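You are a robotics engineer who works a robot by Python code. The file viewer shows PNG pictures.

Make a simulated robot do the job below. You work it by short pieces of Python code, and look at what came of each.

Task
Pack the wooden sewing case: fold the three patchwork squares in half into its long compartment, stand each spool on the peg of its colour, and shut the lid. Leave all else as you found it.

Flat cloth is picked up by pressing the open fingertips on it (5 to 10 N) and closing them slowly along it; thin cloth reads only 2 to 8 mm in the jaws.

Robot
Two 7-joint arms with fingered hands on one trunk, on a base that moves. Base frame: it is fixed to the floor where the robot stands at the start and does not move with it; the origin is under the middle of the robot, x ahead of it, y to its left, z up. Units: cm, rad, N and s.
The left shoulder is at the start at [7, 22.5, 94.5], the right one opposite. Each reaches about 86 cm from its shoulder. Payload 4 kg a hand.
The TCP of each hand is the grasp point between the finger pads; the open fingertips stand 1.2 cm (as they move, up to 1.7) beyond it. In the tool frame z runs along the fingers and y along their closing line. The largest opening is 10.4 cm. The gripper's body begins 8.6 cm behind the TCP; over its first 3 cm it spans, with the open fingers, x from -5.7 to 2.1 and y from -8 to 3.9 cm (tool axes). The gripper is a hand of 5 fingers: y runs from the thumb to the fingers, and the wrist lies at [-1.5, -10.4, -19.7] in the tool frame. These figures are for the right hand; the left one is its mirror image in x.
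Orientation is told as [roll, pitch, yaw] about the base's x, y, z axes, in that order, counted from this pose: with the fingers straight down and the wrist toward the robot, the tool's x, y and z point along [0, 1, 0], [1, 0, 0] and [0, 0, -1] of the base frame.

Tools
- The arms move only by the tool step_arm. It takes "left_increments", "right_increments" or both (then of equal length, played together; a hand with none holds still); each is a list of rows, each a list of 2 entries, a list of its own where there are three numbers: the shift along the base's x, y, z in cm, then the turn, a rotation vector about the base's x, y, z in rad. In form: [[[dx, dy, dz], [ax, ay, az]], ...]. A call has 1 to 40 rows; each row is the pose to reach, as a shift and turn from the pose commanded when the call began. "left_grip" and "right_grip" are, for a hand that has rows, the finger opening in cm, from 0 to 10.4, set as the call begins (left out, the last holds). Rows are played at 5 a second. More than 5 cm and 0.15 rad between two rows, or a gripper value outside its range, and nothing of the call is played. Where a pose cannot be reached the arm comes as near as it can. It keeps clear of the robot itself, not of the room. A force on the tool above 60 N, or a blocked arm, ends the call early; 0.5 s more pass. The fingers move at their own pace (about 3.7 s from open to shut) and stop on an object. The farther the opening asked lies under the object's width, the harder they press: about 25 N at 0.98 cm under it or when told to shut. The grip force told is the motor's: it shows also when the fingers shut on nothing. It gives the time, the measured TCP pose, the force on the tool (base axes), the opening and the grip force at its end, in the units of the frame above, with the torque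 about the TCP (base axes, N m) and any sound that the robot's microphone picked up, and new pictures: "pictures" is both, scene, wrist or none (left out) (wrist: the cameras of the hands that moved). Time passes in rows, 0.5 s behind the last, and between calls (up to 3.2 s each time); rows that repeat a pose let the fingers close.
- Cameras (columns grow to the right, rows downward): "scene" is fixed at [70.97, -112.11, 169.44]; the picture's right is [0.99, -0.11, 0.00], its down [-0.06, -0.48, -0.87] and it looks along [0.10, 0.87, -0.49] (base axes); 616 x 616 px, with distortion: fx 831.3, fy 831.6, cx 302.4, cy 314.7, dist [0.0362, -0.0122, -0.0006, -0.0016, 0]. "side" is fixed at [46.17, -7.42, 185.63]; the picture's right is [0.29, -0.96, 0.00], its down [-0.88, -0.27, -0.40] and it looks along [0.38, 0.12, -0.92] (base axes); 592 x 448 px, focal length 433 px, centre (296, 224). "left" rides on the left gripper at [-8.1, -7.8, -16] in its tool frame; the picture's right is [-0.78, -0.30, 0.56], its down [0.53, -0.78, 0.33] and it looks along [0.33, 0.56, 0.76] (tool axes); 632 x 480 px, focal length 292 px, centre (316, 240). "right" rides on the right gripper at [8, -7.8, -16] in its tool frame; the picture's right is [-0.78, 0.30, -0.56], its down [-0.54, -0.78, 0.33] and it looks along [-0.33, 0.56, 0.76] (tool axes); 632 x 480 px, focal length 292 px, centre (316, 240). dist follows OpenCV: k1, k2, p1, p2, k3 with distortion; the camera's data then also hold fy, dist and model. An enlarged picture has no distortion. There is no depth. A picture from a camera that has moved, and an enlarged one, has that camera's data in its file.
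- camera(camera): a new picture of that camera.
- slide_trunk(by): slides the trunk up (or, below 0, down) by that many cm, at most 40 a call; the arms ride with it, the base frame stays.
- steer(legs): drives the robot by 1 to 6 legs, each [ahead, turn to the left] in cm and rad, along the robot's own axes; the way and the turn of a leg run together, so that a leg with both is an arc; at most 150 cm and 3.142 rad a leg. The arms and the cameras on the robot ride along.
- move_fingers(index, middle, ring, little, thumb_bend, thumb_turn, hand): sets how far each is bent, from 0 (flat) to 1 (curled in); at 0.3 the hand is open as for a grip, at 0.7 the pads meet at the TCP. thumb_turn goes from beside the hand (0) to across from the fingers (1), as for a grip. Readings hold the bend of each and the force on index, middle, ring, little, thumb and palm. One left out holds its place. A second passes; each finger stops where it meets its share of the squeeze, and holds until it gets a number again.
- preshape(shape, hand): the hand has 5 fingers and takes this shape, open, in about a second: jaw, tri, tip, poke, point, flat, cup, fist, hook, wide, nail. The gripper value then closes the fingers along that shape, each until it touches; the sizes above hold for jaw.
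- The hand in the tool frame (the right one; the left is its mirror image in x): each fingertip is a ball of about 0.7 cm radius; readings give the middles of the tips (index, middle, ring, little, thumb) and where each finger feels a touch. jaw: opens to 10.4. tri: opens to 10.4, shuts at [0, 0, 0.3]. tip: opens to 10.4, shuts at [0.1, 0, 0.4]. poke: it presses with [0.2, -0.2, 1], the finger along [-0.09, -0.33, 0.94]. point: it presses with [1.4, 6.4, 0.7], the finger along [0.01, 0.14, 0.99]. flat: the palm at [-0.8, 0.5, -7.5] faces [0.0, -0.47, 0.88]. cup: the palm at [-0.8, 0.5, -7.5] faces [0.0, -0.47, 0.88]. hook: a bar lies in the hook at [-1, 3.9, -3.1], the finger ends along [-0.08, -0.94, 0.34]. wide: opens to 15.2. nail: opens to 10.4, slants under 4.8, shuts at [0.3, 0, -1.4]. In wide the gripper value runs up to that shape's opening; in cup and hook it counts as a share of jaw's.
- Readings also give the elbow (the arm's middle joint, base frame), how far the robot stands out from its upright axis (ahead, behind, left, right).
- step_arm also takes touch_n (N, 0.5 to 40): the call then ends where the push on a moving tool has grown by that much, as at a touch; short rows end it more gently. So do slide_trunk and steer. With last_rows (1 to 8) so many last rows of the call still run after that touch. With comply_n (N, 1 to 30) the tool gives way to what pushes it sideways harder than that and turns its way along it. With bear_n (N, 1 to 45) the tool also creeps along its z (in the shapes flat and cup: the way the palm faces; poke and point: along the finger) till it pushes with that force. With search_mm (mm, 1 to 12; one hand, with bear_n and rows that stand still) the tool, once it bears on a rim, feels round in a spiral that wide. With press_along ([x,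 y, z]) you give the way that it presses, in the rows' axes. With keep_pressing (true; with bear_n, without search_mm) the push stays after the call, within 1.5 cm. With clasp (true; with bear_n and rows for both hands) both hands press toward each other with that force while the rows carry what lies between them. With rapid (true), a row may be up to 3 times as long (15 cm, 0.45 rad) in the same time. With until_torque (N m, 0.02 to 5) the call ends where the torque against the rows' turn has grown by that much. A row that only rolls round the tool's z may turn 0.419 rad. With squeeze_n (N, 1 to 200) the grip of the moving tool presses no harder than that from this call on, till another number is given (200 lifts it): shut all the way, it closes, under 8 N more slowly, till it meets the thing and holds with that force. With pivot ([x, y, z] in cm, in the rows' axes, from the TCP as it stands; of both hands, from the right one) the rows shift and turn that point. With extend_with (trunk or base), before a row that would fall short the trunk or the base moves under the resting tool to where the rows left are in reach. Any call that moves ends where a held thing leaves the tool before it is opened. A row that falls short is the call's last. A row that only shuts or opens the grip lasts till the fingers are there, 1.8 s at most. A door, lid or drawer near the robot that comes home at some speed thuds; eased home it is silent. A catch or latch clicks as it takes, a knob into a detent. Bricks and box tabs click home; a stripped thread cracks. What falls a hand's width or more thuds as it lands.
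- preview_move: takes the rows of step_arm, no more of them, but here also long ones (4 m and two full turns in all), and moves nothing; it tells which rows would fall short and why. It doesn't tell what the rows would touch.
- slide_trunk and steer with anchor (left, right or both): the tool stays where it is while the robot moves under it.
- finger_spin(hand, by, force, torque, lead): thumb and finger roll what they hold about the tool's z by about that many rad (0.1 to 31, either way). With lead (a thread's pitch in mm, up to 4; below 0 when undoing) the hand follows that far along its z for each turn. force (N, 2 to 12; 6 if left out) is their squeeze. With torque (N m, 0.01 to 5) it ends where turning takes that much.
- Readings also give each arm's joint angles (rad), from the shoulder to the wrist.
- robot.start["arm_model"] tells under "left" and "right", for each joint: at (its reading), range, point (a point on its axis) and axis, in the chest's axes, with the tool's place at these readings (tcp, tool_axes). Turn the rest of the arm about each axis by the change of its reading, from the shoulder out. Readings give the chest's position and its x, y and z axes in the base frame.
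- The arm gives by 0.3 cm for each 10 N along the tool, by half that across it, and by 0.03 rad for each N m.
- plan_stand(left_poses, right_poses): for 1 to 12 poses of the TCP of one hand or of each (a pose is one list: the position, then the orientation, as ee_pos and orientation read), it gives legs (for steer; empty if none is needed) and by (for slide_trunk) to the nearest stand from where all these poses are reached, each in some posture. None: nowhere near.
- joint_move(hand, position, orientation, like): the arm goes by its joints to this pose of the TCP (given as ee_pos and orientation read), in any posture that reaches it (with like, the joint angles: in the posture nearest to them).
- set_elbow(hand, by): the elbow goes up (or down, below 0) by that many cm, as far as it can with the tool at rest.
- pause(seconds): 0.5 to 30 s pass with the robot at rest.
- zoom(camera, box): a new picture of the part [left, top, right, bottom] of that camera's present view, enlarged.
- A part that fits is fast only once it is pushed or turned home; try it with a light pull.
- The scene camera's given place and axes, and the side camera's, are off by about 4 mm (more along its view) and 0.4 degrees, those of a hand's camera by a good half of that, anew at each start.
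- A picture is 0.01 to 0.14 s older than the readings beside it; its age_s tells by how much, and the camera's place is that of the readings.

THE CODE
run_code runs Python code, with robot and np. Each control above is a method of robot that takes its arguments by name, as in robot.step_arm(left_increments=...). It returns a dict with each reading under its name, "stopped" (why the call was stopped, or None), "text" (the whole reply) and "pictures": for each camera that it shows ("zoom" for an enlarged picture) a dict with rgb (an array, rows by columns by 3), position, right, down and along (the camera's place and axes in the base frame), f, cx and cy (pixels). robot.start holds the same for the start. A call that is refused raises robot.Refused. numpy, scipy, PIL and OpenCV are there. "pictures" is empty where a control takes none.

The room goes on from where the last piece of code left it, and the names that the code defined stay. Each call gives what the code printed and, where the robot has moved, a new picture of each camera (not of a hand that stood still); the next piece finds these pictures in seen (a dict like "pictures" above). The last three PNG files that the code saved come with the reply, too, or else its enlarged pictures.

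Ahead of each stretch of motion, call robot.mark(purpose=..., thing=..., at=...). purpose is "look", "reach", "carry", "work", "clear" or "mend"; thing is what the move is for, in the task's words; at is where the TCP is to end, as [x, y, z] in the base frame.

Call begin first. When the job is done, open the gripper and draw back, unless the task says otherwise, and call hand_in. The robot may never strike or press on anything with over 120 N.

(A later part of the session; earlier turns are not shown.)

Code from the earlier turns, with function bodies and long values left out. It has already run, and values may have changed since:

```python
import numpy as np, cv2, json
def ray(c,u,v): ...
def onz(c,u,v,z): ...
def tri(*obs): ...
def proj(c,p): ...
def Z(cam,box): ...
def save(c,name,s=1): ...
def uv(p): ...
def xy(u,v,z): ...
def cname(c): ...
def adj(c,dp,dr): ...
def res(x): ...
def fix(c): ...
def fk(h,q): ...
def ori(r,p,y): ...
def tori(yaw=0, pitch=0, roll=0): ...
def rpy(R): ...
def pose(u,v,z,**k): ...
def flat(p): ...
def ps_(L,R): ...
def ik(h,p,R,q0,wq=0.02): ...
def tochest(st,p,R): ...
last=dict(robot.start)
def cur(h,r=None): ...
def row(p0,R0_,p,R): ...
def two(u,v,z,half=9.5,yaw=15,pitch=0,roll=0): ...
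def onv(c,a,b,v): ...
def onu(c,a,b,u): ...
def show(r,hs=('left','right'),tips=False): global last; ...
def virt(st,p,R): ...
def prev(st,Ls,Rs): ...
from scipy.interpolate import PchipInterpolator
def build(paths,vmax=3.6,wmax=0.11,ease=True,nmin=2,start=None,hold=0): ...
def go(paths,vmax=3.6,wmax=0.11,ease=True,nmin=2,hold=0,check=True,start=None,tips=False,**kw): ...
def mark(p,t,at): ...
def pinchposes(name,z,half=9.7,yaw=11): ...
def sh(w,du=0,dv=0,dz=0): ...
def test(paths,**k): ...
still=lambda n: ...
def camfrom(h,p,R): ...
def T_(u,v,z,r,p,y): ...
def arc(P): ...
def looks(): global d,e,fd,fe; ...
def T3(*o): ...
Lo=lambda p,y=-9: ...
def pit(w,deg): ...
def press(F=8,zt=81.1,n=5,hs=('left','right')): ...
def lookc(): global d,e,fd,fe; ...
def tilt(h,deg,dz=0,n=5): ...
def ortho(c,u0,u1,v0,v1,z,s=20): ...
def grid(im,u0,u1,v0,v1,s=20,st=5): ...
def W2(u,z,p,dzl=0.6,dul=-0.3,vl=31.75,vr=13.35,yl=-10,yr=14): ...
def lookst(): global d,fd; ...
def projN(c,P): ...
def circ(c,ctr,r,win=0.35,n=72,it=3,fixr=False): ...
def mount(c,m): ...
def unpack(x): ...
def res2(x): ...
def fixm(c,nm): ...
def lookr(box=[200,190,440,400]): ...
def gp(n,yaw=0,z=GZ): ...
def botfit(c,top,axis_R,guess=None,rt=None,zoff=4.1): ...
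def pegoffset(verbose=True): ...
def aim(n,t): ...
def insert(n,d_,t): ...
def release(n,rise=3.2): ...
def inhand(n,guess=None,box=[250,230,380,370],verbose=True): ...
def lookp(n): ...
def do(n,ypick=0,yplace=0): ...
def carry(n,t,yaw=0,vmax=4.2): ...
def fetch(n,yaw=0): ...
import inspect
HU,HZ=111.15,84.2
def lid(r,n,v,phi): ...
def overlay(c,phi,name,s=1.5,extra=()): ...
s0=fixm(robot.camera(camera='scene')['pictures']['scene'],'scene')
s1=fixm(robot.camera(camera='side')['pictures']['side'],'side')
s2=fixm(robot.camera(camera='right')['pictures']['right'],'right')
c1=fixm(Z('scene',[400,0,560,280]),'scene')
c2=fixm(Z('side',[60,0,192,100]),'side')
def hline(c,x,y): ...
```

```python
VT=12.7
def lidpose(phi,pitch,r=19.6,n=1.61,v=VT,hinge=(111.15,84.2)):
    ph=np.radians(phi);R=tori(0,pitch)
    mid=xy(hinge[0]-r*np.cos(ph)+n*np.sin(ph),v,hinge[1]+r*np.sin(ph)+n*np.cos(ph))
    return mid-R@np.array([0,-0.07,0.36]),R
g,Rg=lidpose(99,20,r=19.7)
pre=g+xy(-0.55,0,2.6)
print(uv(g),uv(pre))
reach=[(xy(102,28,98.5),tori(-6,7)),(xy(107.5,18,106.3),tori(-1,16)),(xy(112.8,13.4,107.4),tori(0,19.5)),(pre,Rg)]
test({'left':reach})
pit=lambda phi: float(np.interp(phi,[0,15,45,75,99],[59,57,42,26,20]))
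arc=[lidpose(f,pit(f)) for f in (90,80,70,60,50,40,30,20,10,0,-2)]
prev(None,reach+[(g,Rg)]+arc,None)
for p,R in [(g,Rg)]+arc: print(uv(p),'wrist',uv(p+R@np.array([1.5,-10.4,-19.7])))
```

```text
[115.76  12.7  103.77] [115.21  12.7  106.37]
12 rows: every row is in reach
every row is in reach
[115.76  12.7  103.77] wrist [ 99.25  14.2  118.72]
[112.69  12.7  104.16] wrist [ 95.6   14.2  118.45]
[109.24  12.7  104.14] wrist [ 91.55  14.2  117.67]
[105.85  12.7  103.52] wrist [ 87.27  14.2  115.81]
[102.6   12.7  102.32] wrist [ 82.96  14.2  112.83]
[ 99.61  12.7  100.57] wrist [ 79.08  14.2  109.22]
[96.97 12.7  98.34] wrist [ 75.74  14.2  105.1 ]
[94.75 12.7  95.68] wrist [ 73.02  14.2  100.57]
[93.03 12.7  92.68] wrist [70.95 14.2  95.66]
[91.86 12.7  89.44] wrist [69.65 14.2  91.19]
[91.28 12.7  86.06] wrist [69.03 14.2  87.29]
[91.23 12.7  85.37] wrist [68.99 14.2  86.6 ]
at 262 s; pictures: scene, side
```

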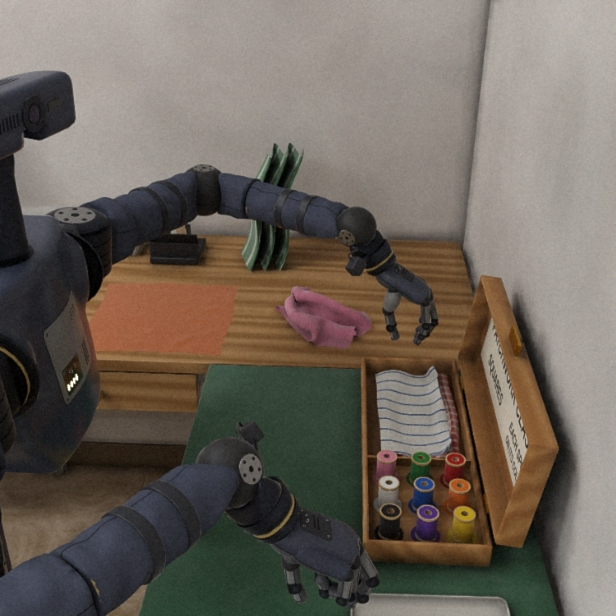

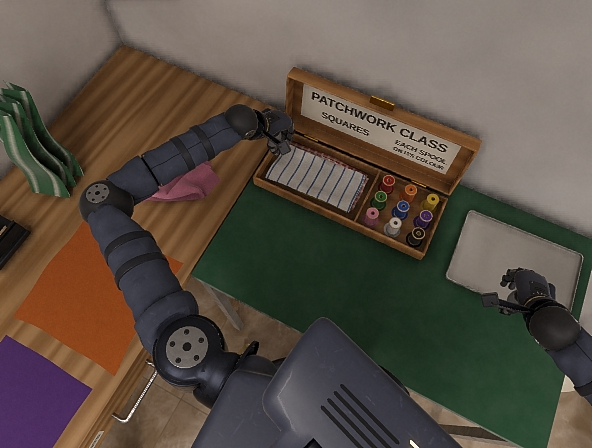

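```python
mark('reach','lid of the sewing case',g)
r=go({'left':reach},vmax=3.6,wmax=0.11,left_grip=1.6,squeeze_n=4,tips=True)
def tipsw(h='left'):
    p,R=cur(h);return [p+R@np.array(t) for t in last[h+'_fingertips']]
def lidc(p,phi):
    q=uv(p);du,dz=q[0]-HU,q[2]-HZ;ph=np.radians(phi)
    return np.round([-du*np.cos(ph)+dz*np.sin(ph),du*np.sin(ph)+dz*np.cos(ph),q[1]],2)
print([lidc(t,99) for t in tipsw()])
a=fixm(Z('scene',[470,280,560,370]),'scene'); overlay(a,99,'a.png',extra=tipsw())
l=fixm(robot.camera(camera='left')['pictures']['left'],'left');overlay(l,99,'l.png',extra=tipsw())
```

```text
t 264.8 stopped None
  left uvz [115.21  12.68 106.34] rpy [  0.11 -19.88  -0.18] F [-0.1, 0.3, 1.2] w 1.68 gf 0.1 ff [0.1, 0.0, 0.1, 0.1, 0.0, 0.0] elb [ 76.02  34.99 116.5 ]
    tips [[-0.61, 1.54, 0.43], [1.15, 1.57, 0.4], [2.78, 1.47, 0.03], [4.18, 1.83, -1.3], [-0.01, -1.55, 0.26]] q [1.634, 0.552, -1.457, 1.354, 0.829, -1.058, 0.953]
[array([22.87,  2.1 , 12.06]), array([22.91,  2.11, 13.82]), array([23.19,  1.85, 15.45]), array([24.53,  1.53, 16.85]), array([21.53, -0.69, 12.67])]
at 265 s; pictures: scene, left, side, a.png, l.png
```

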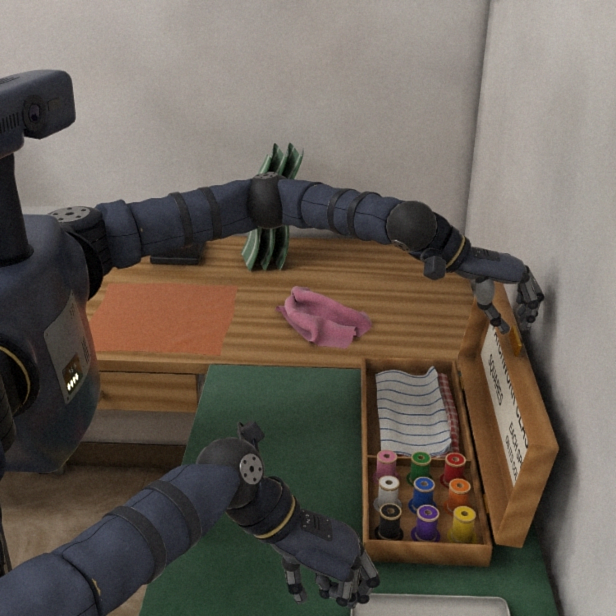

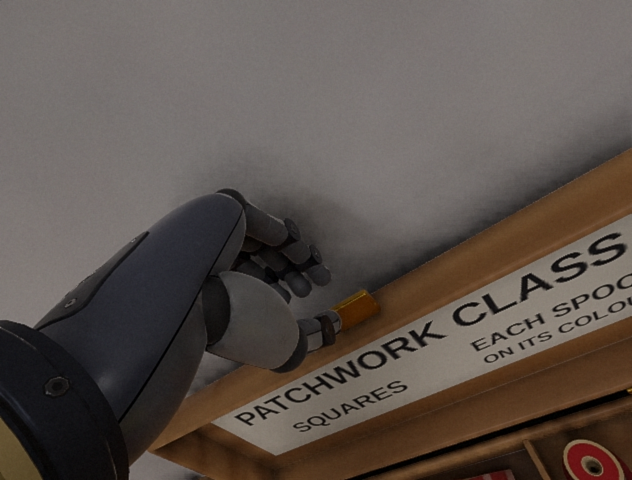

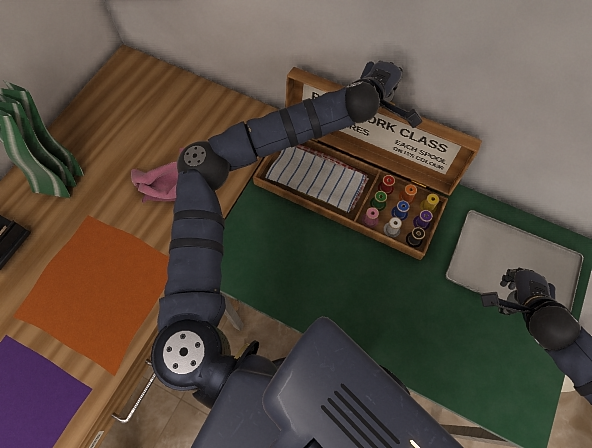

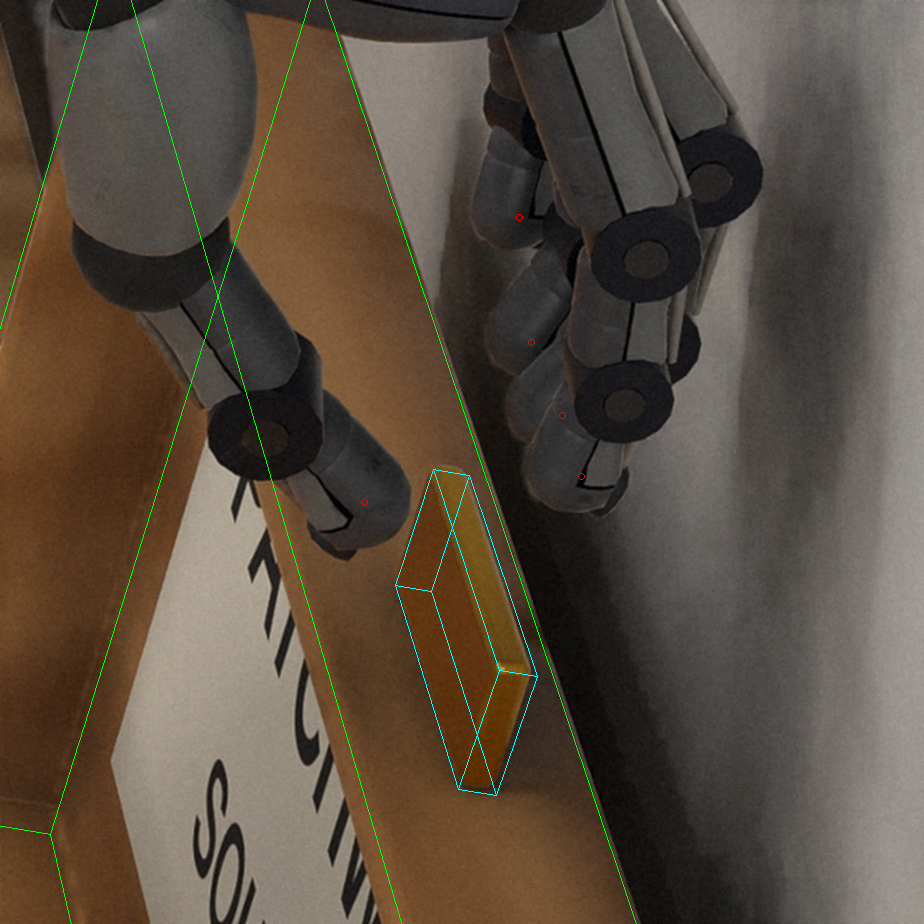

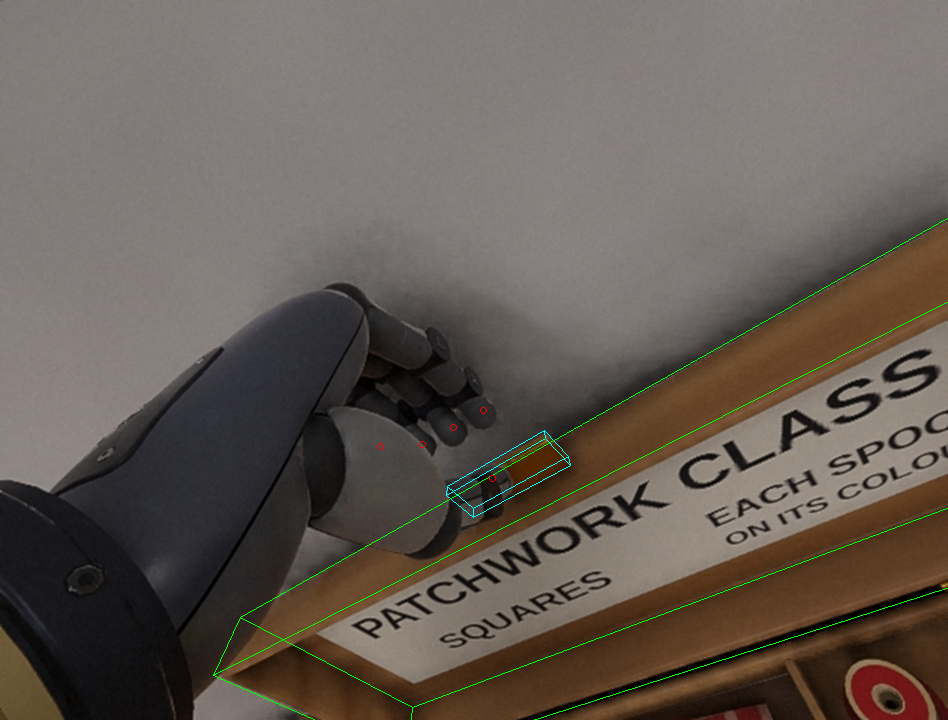

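```python
g,Rg=lidpose(99,20,r=19.72,n=1.68)
r=go({'left':[(g+xy(-0.12,0,1.1),Rg),(g,Rg)]},vmax=0.9,touch_n=6,tips=True)
print([lidc(t,99) for t in tipsw()])
if r['stopped'] is None and max(r['left_finger forces'])<3:
    r=robot.step_arm(left_increments=[[[0,0,0],[0,0,0]]]*2,left_grip=0,squeeze_n=4);show(r,['left'],True)
    print([lidc(t,99) for t in tipsw()],r['left_touch'])
a=fixm(Z('scene',[470,290,560,380]),'scene'); overlay(a,99,'a.png',extra=tipsw())
```

```text
t 266.4 stopped None
  left uvz [115.82  12.74 103.86] rpy [  0.11 -20.    -0.18] F [-1.3, -1.5, 1.9] w 1.68 gf 0.0 ff [0.0, 0.0, 0.1, 0.0, 1.1, 0.0] elb [ 76.17  34.71 115.2 ]
    tips [[-0.61, 1.54, 0.43], [1.15, 1.57, 0.4], [2.78, 1.47, 0.03], [4.18, 1.83, -1.3], [-0.01, -1.55, 0.26]] q [1.588, 0.545, -1.463, 1.335, 0.787, -1.019, 0.97]
[array([20.52,  3.09, 12.13]), array([20.56,  3.11, 13.89]), array([20.84,  2.85, 15.52]), array([22.18,  2.52, 16.92]), array([19.17,  0.31, 12.74])]
t 268.4 stopped None
  left uvz [115.85  12.74 103.74] rpy [  0.11 -19.82  -0.18] F [0.2, -1.1, -0.5] w 0.35 gf 4.4 ff [2.1, 1.1, 1.5, 0.0, 4.0, 0.0] elb [ 76.17  34.71 115.2 ]
    tips [[-0.57, 0.75, 0.44], [1.12, 0.79, 0.35], [2.69, 0.87, 0.08], [4.3, 0.38, -1.26], [-0.03, -1.23, 0.31]] q [1.588, 0.543, -1.463, 1.335, 0.789, -1.021, 0.97]
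[array([20.01,  2.45, 12.16]), array([20.11,  2.44, 13.85]), array([20.39,  2.39, 15.42]), array([21.33,  1.32, 17.03]), array([19.17,  0.65, 12.71])] [[-0.64, 0.24, 0.05], [1.07, 0.36, 0.09], [2.72, 0.42, -0.2], None, [-0.02, -0.74, 0.58]]
at 268 s; pictures: scene, left, side, a.png
```

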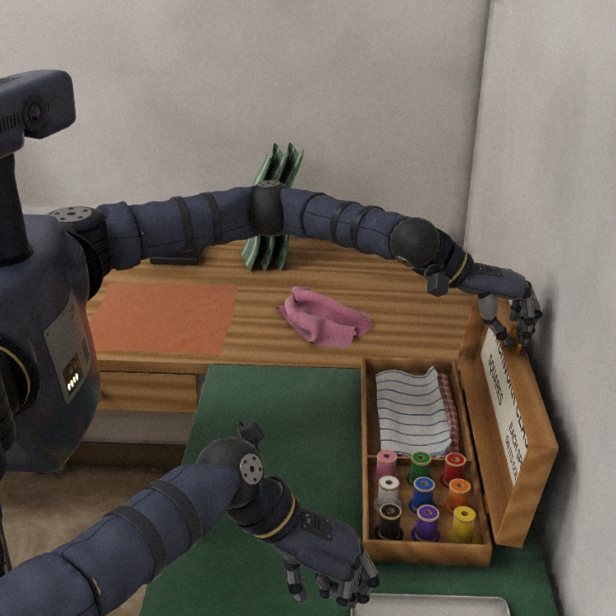

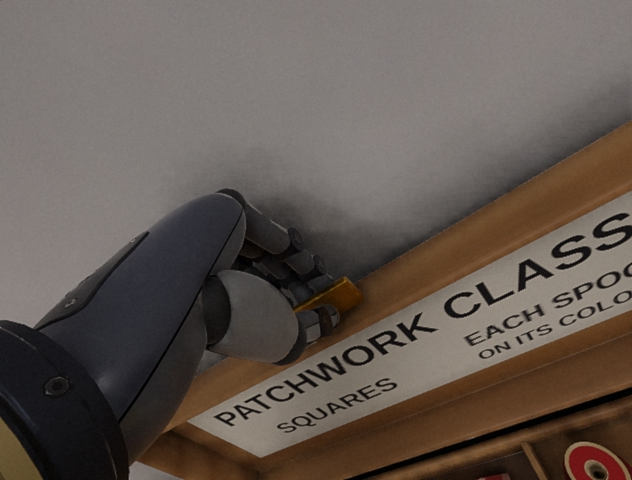

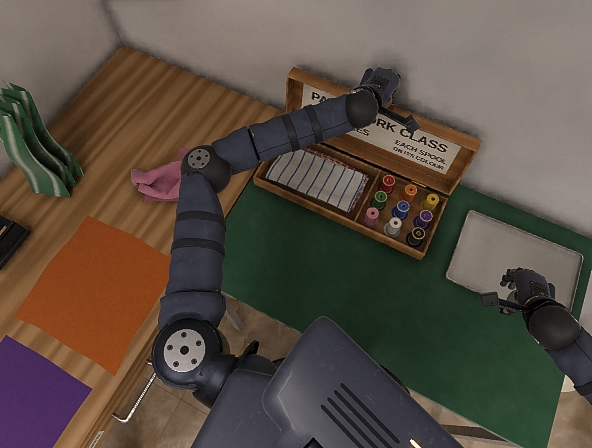

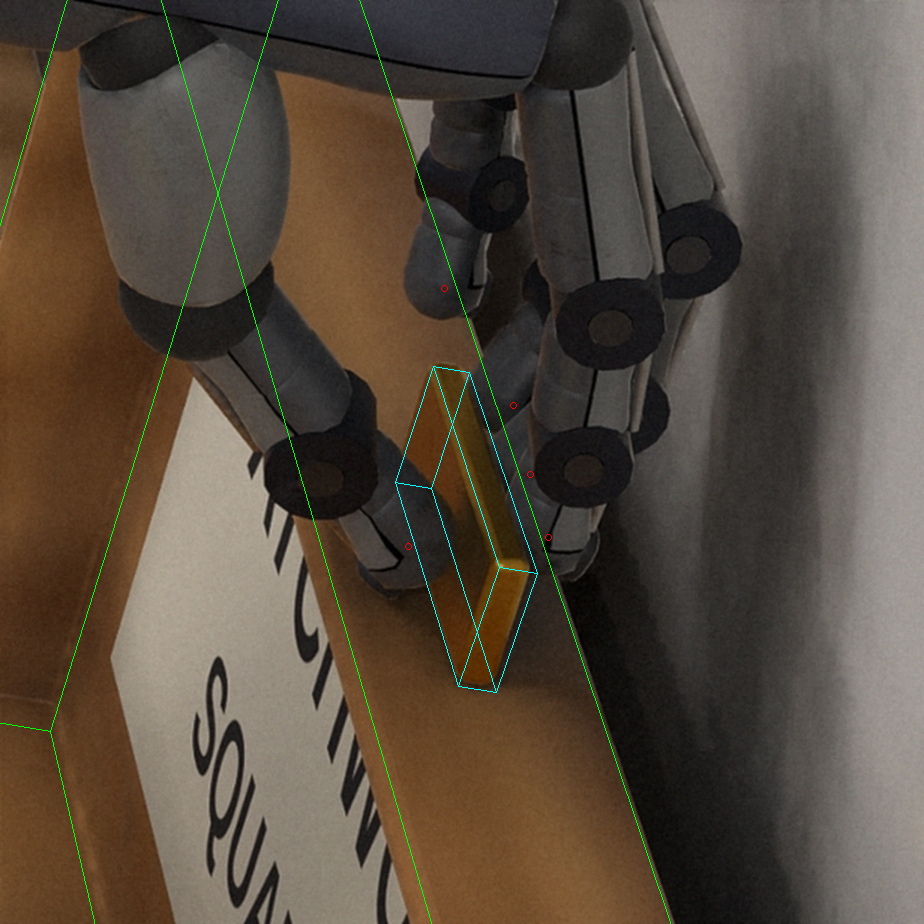

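```python
MID=np.array([0,-0.22,0.35])
p0,R0=cur('left');m0=p0+R0@MID
H=(111.15,84.12)
q=uv(m0);du,dz=q[0]-H[0],q[2]-H[1];ph=np.radians(99)
r0,n0=-du*np.cos(ph)+dz*np.sin(ph),du*np.sin(ph)+dz*np.cos(ph);print(r0,n0)
def lp(phi,pitch,r=None,n=None):
    r=r0 if r is None else r;n=n0 if n is None else n
    ph=np.radians(phi);R=tori(0,pitch)
    return xy(H[0]-r*np.cos(ph)+n*np.sin(ph),q[1],H[1]+r*np.sin(ph)+n*np.cos(ph))-R@MID,R
pit=PchipInterpolator([0,12,45,75,99],[60,58,41,25,19.85])
arc=[lp(f,float(pit(f))) for f in (94,88,80,72,64,56,48,40,32,24,18,13)]
mark('work','lid of the sewing case',lp(0,60)[0])
r=go({'left':arc},vmax=1.9,wmax=0.07,tips=True)
print([lidc(t,13) for t in tipsw()],r['left_touch'],[k for k in r if 'sound' in k])
a=fixm(Z('scene',[300,380,520,580]),'scene'); overlay(a,13,'a.png',extra=tipsw())
```

```text
19.7002313717439 1.5441374609175353
t 272.3 stopped None
  left uvz [92.09 12.71 90.51] rpy [ -0.8  -58.21   0.62] F [0.5, -0.9, -1.6] w 0.42 gf 3.9 ff [2.1, 1.0, 0.0, 0.1, 4.6, 0.0] elb [ 65.81  43.46 101.9 ]
    tips [[-0.56, 0.57, 0.36], [1.24, 0.7, 0.4], [2.71, 0.81, 0.03], [4.3, 0.33, -1.25], [-0.14, -1.24, 0.31]] q [1.016, 0.876, -1.817, 2.213, -0.826, -1.515, 1.868]
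[array([19.47,  2.29, 12.15]), array([19.39,  2.39, 13.95]), array([19.7 ,  2.6 , 15.43]), array([21.06,  2.54, 17.02]), array([20.1 ,  0.59, 12.56])] [[-0.58, 0.07, 0.56], [1.17, 0.03, 0.54], None, None, [-0.1, -0.67, -0.01]] []
at 272 s; pictures: scene, left, side, a.png
```

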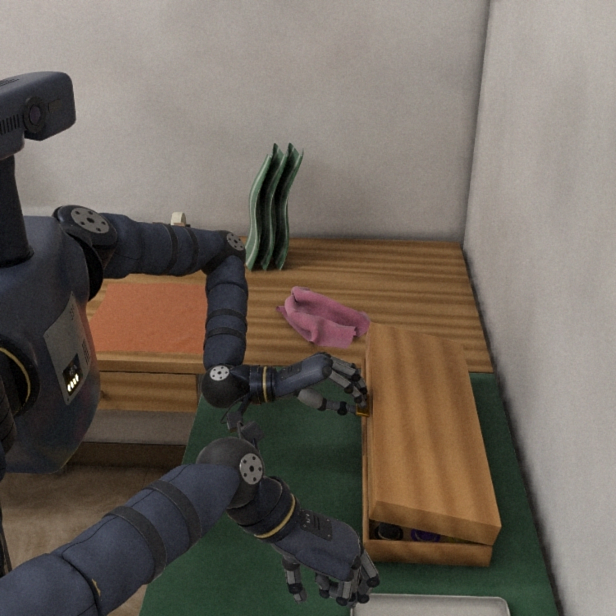

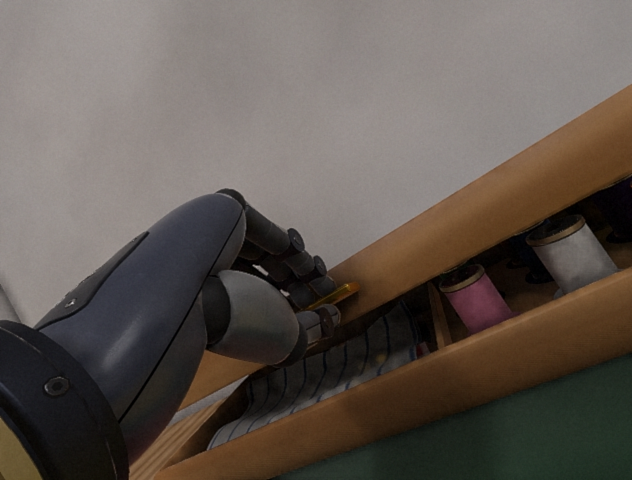

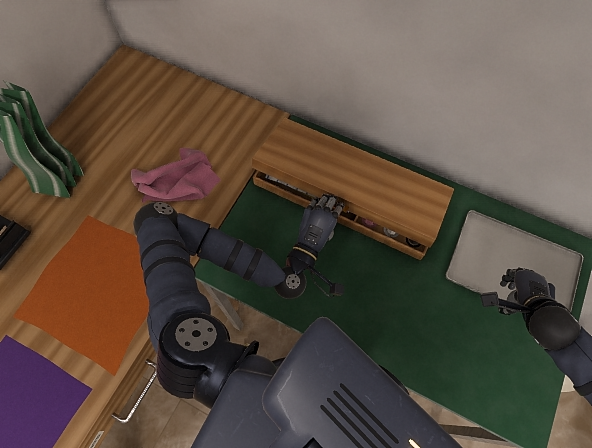

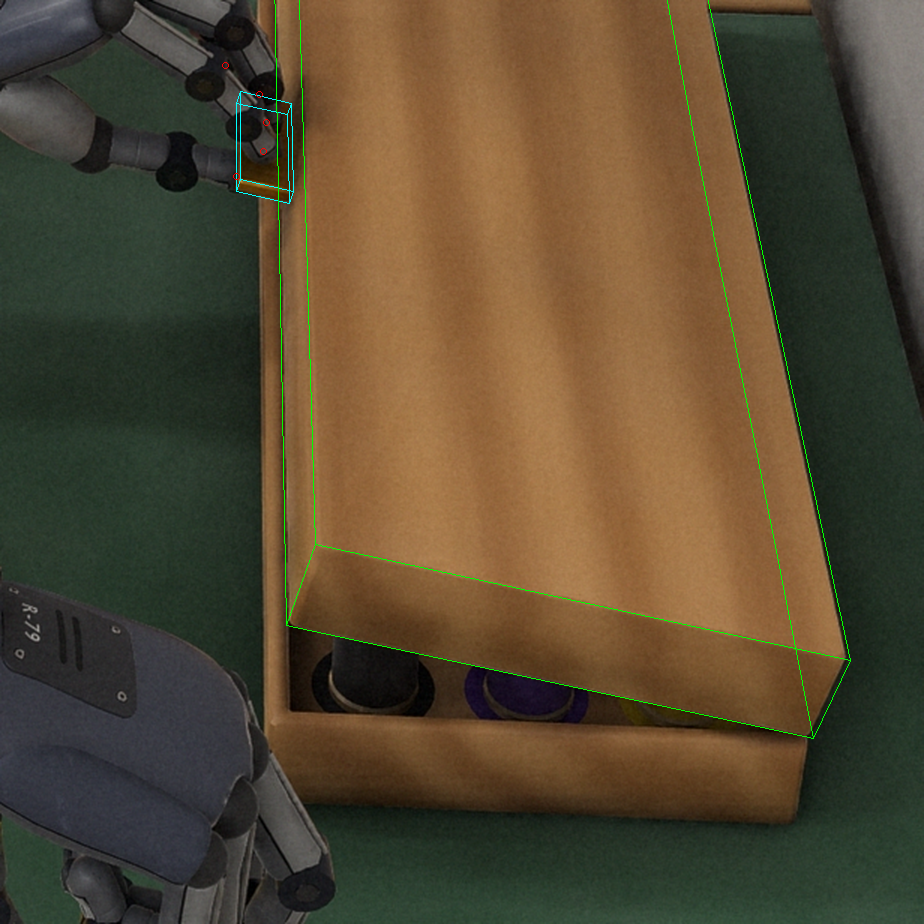

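```python
zl=Z('left',[190,170,632,480]);save(zl,'zl.png',1.5)
arc2=[lp(f,p,r=rr) for f,p,rr in ((9,59,r0-0.04),(5,59.7,r0-0.09),(1.5,60,r0-0.12),(-1.6,60,r0-0.12))]
r=go({'left':arc2},vmax=0.5,wmax=0.05,touch_n=5,tips=True)
print(r['text'])
print([lidc(t,0) for t in tipsw()],r['left_touch'])
a=fixm(Z('scene',[300,380,520,580]),'scene'); overlay(a,0,'a.png',extra=tipsw())
```

```text
t 275.4 stopped stopped in row 13 (left hand): the force on the tool changed by as much as was asked; the commanded pose now lies on the row's line, as far along as the tool got
  left uvz [91.27 12.67 86.13] rpy [  0.4  -59.99  -0.53] F [-3.6, 2.5, 0.5] w 0.42 gf 4.2 ff [3.9, 2.1, 0.1, 0.1, 5.5, 0.0] elb [65.49 42.39 99.7 ]
    tips [[-0.62, 0.71, 0.44], [1.14, 0.87, 0.37], [2.71, 0.81, 0.03], [4.3, 0.33, -1.25], [0.01, -1.32, 0.19]] q [0.929, 0.829, -1.868, 2.094, -0.96, -1.545, 1.95]
time: 275.4
left_ee_pos: [92.09, -3.21, 86.13]
left_orientation: [0.007, -1.047, -0.182]
left_force: [-3.6, 2.5, 0.5]
left_moment: [0.08, -0.01, -0.29]
left_grip_width: 0.42
left_gripper_force: 4.2
left_shape: jaw
left_bend: [0.7, 0.69, 0.7, 0.72, 0.66, 1.0]
left_finger forces: [3.9, 2.1, 0.1, 0.1, 5.5, 0.0]
left_fingertips: [[-0.62, 0.71, 0.44], [1.14, 0.87, 0.37], [2.71, 0.81, 0.03], [4.3, 0.33, -1.25], [0.01, -1.32, 0.19]]
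left_touch: [[-0.62, 0.15, 0.57], [1.41, 0.4, 1.0], -, -, [0.01, -0.78, 0.0]]
left_joint angles: [0.929, 0.829, -1.868, 2.094, -0.96, -1.545, 1.95]
left_elbow: [71.8, 30.5, 99.7]
right_ee_pos: [81.67, -43.69, 92.91]
right_orientation: [-0.003, -0.003, -0.085]
right_force: [2.4, 1.0, -0.6]
right_moment: [-0.24, 0.48, -0.03]
right_grip_width: 4.23
right_gripper_force: 0.0
right_shape: tri
right_bend: [0.53, 0.54, 0.95, 0.96, 0.54, 1.0]
right_finger forces: [0.2, 0.0, 0.0, 0.0, 0.0, 0.1]
right_fingertips: [[0.91, 2.76, 0.47], [-0.93, 2.88, 0.35], [-2.53, -0.72, -5.5], [-3.59, -0.77, -6.19], [-0.01, -2.9, 0.31]]
right_joint angles: [1.635, 1.25, -1.709, 2.253, 0.979, -1.138, 1.063]
right_elbow: [48.8, -65.7, 114.9]
left joints allow a turn about the tool's z of: [5.061, -2.793]
trunk travel left (down, up): [-63.9, 30.1]
robot x, y, heading: [38.75, -10.05, -0.171]
stands out: [54.0, 27.0, 53.0, 60.0]
chest position: [38.81, -10.05, 114.33]
chest axes: [[0.9855, -0.1698, 0.0004], [0.1698, 0.9855, 0.0], [-0.0004, 0.0, 1.0]]
heard: thud
stopped in row 13 (left hand): the force on the tool changed by as much as was asked; the commanded pose now lies on the row's line, as far along as the tool got
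[array([19.15,  2.32, 12.05]), array([19.12,  2.5 , 13.81]), array([19.44,  2.63, 15.38]), array([20.78,  2.86, 16.97]), array([20.38,  0.69, 12.69])] [[-0.62, 0.15, 0.57], [1.41, 0.4, 1.0], None, None, [0.01, -0.78, 0.0]]
at 275 s; pictures: scene, left, side, zl.png, a.png
```

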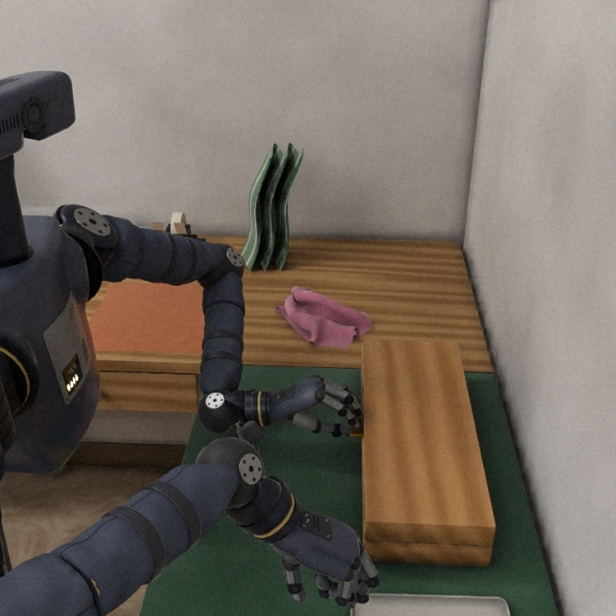

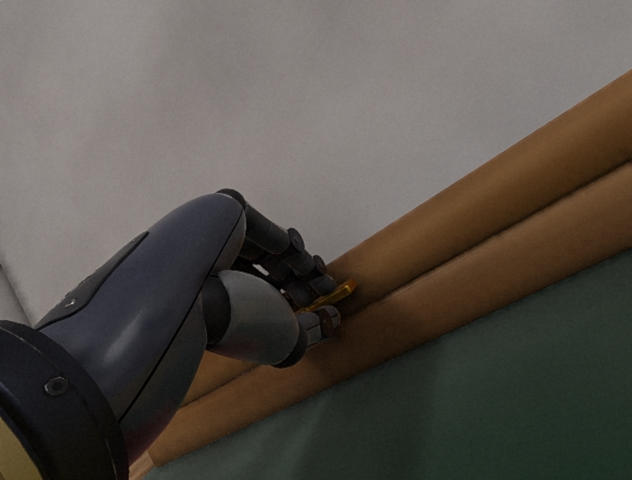

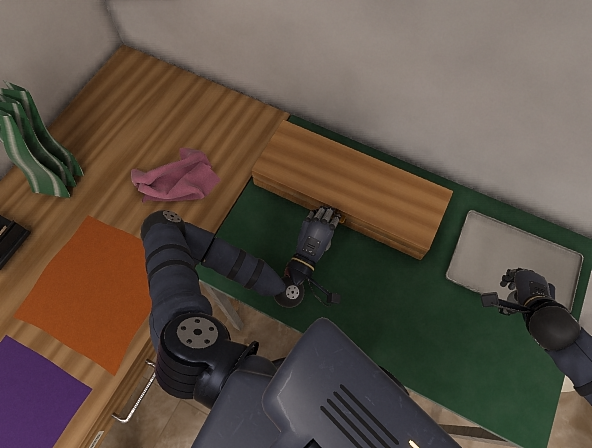

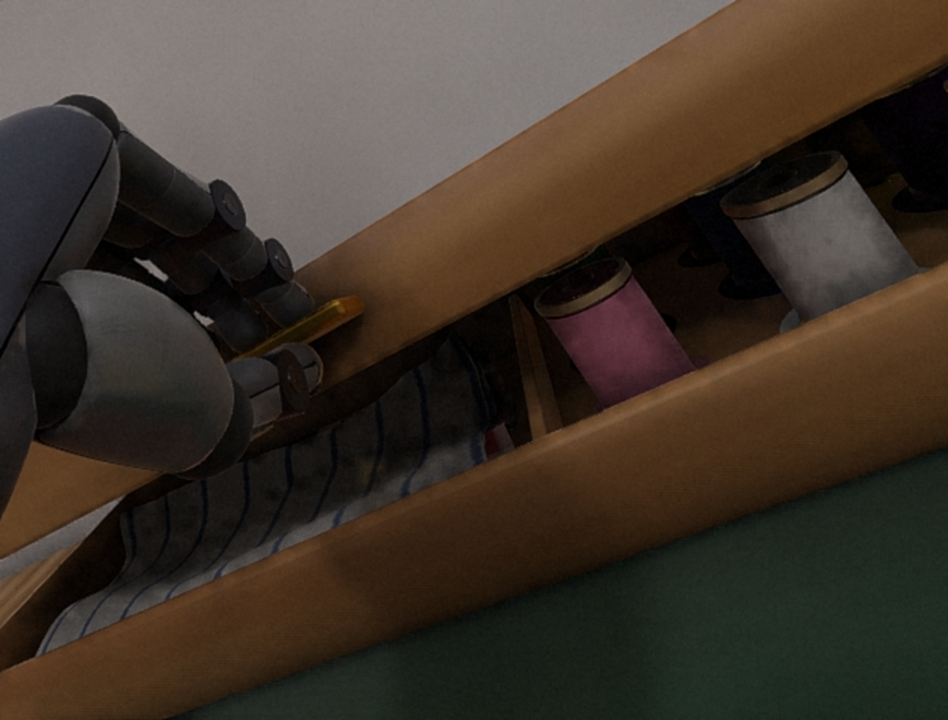

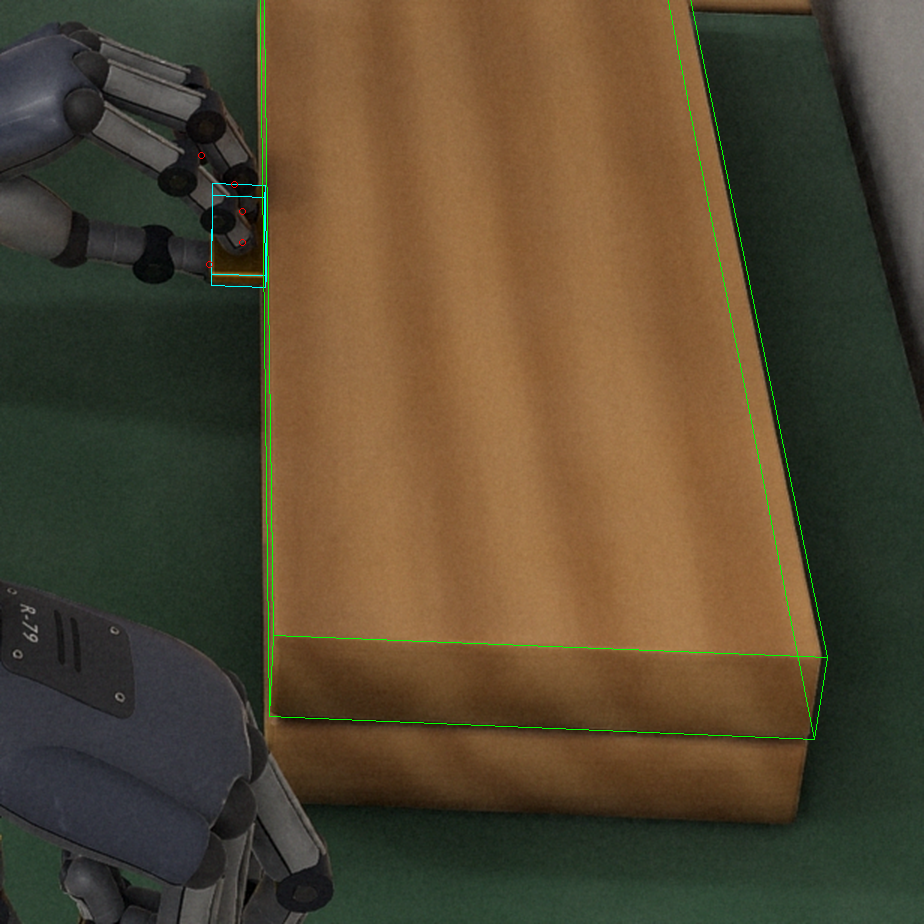

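```python
a=fixm(Z('scene',[355,490,505,580]),'scene');save(a,'a.png',1.5)
zl=Z('left',[300,100,632,400]);save(zl,'zl.png',1.5)
b=fixm(Z('side',[240,110,470,270]),'side');save(b,'b.png',1.5)
```

```text
at 275 s; pictures: a.png, zl.png, b.png
```

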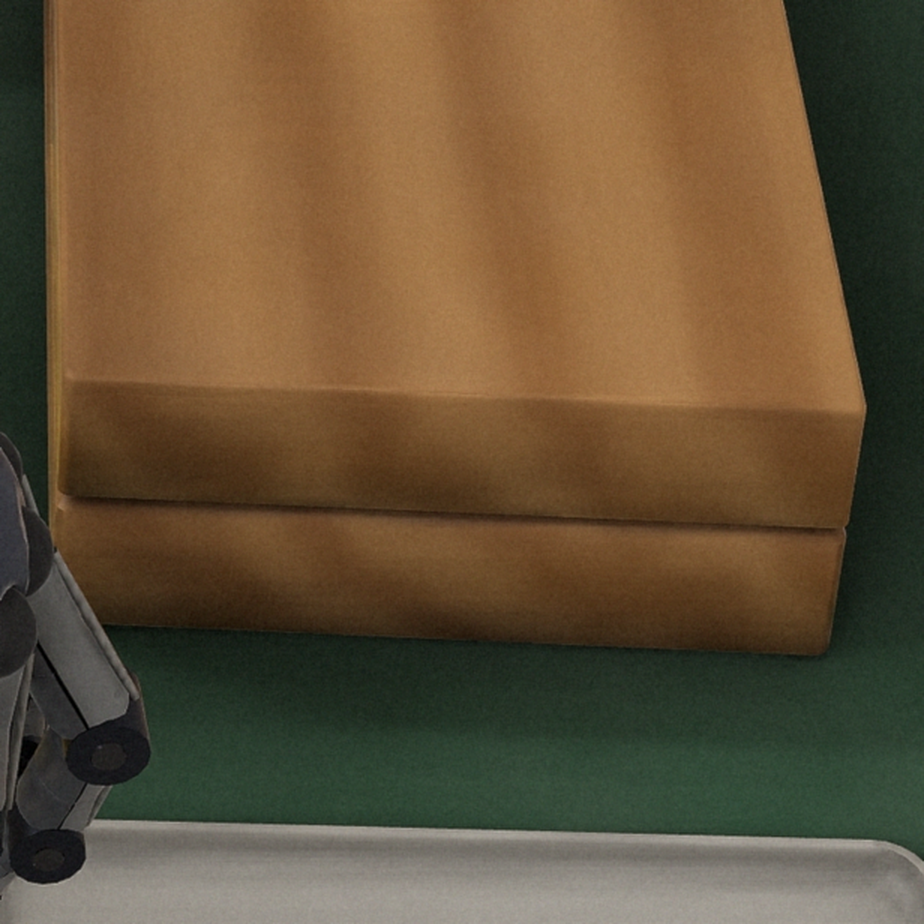

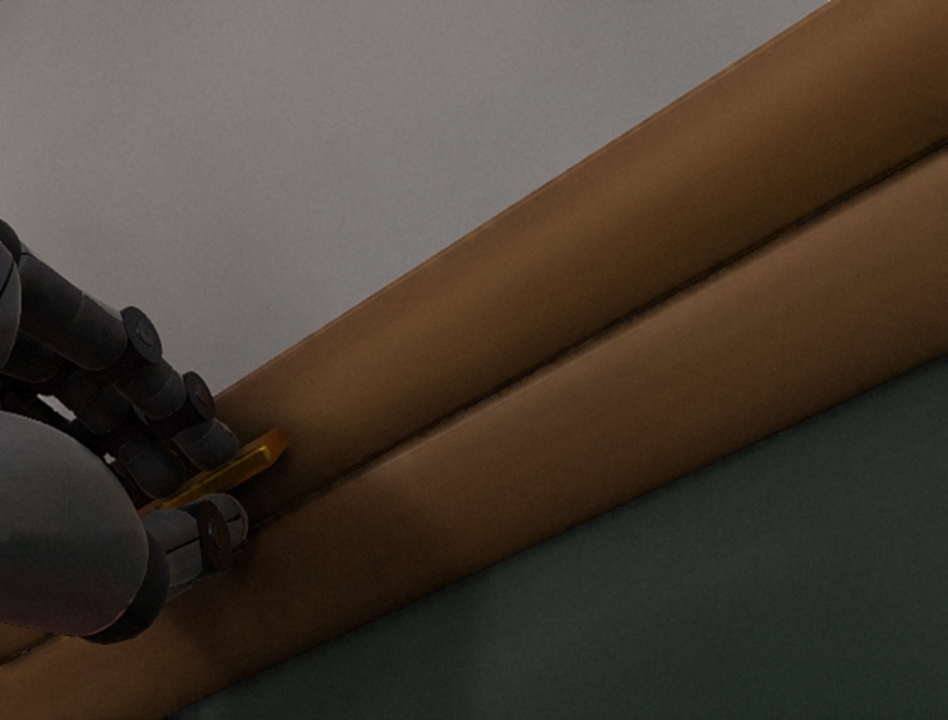

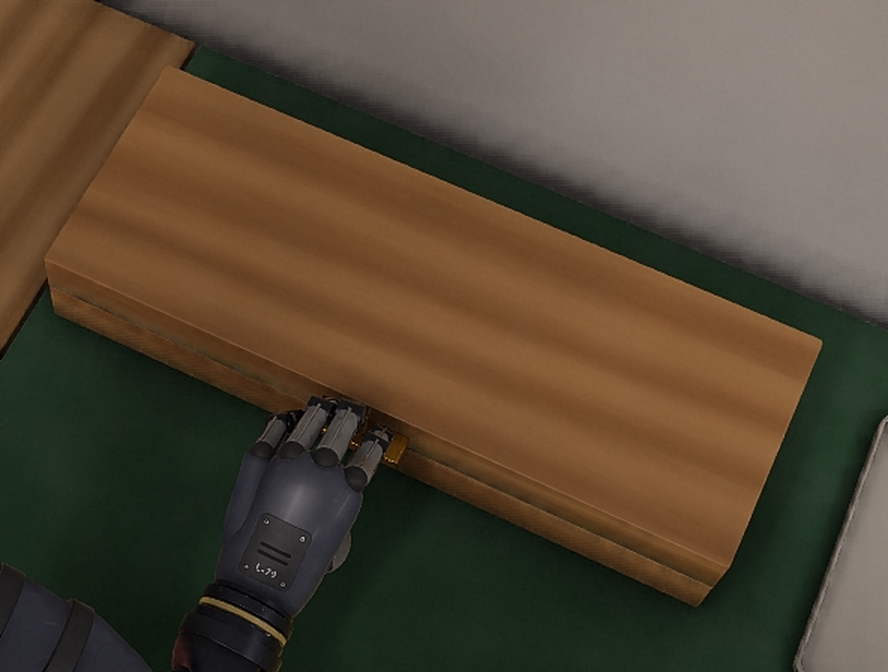

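```python
p,R=cur('left')
mark('work','lid of the sewing case',p+xy(-0.1,0,-0.4))
r=go({'left':[(p+xy(-0.1,0,-0.4),R)]},vmax=0.15,ease=False,touch_n=8,tips=True)
print([l for l in r['text'].split('\n') if 'heard' in l])
a=fixm(Z('scene',[355,490,505,580]),'scene');save(a,'a.png',1.5)
```

```text
t 276.4 stopped None
  left uvz [91.21 12.66 86.05] rpy [  0.4  -60.33  -0.47] F [-2.2, -1.0, 4.0] w 0.38 gf 4.0 ff [5.1, 4.7, 0.0, 0.0, 4.6, 0.0] elb [65.5  42.29 99.6 ]
    tips [[-0.62, 0.71, 0.44], [1.17, 0.86, 0.41], [2.71, 0.81, 0.03], [4.3, 0.33, -1.25], [0.04, -1.25, 0.27]] q [0.923, 0.826, -1.868, 2.087, -0.969, -1.546, 1.953]
[]
at 276 s; pictures: scene, side, a.png
```

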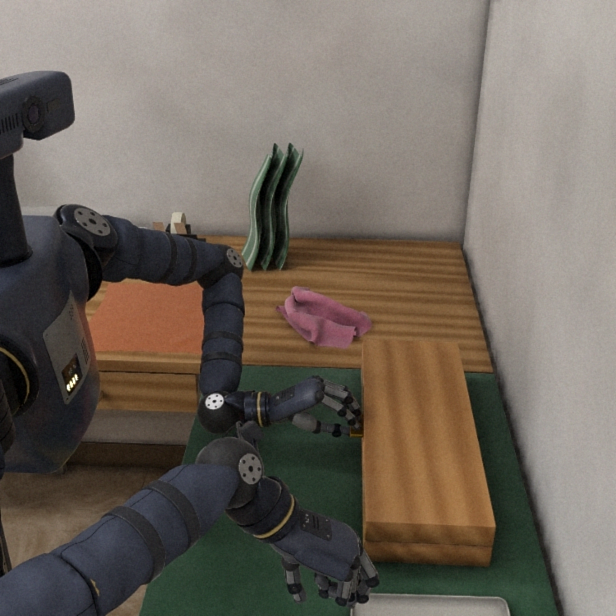

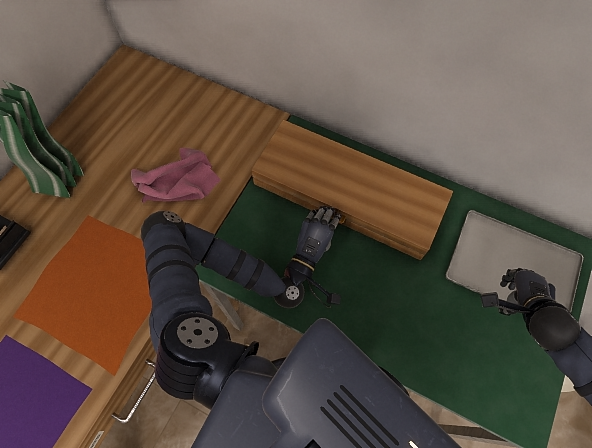

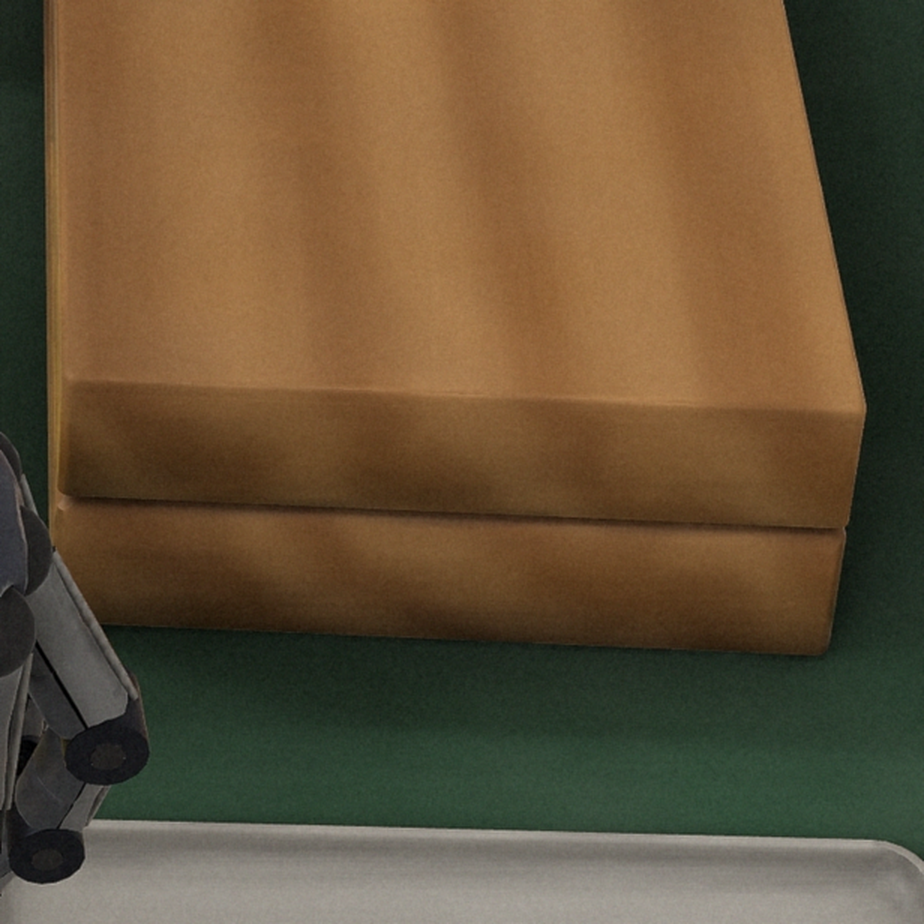

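```python
a1=fixm(Z('scene',[355,510,415,570]),'scene');save(a1,'a1.png',1.5)
a2=fixm(Z('scene',[445,510,505,570]),'scene');save(a2,'a2.png',1.5)
zl=fixm(Z('left',[520,60,632,280]),'left');save(zl,'zl.png',1.5)
```

```text
at 276 s; pictures: a1.png, a2.png, zl.png
```

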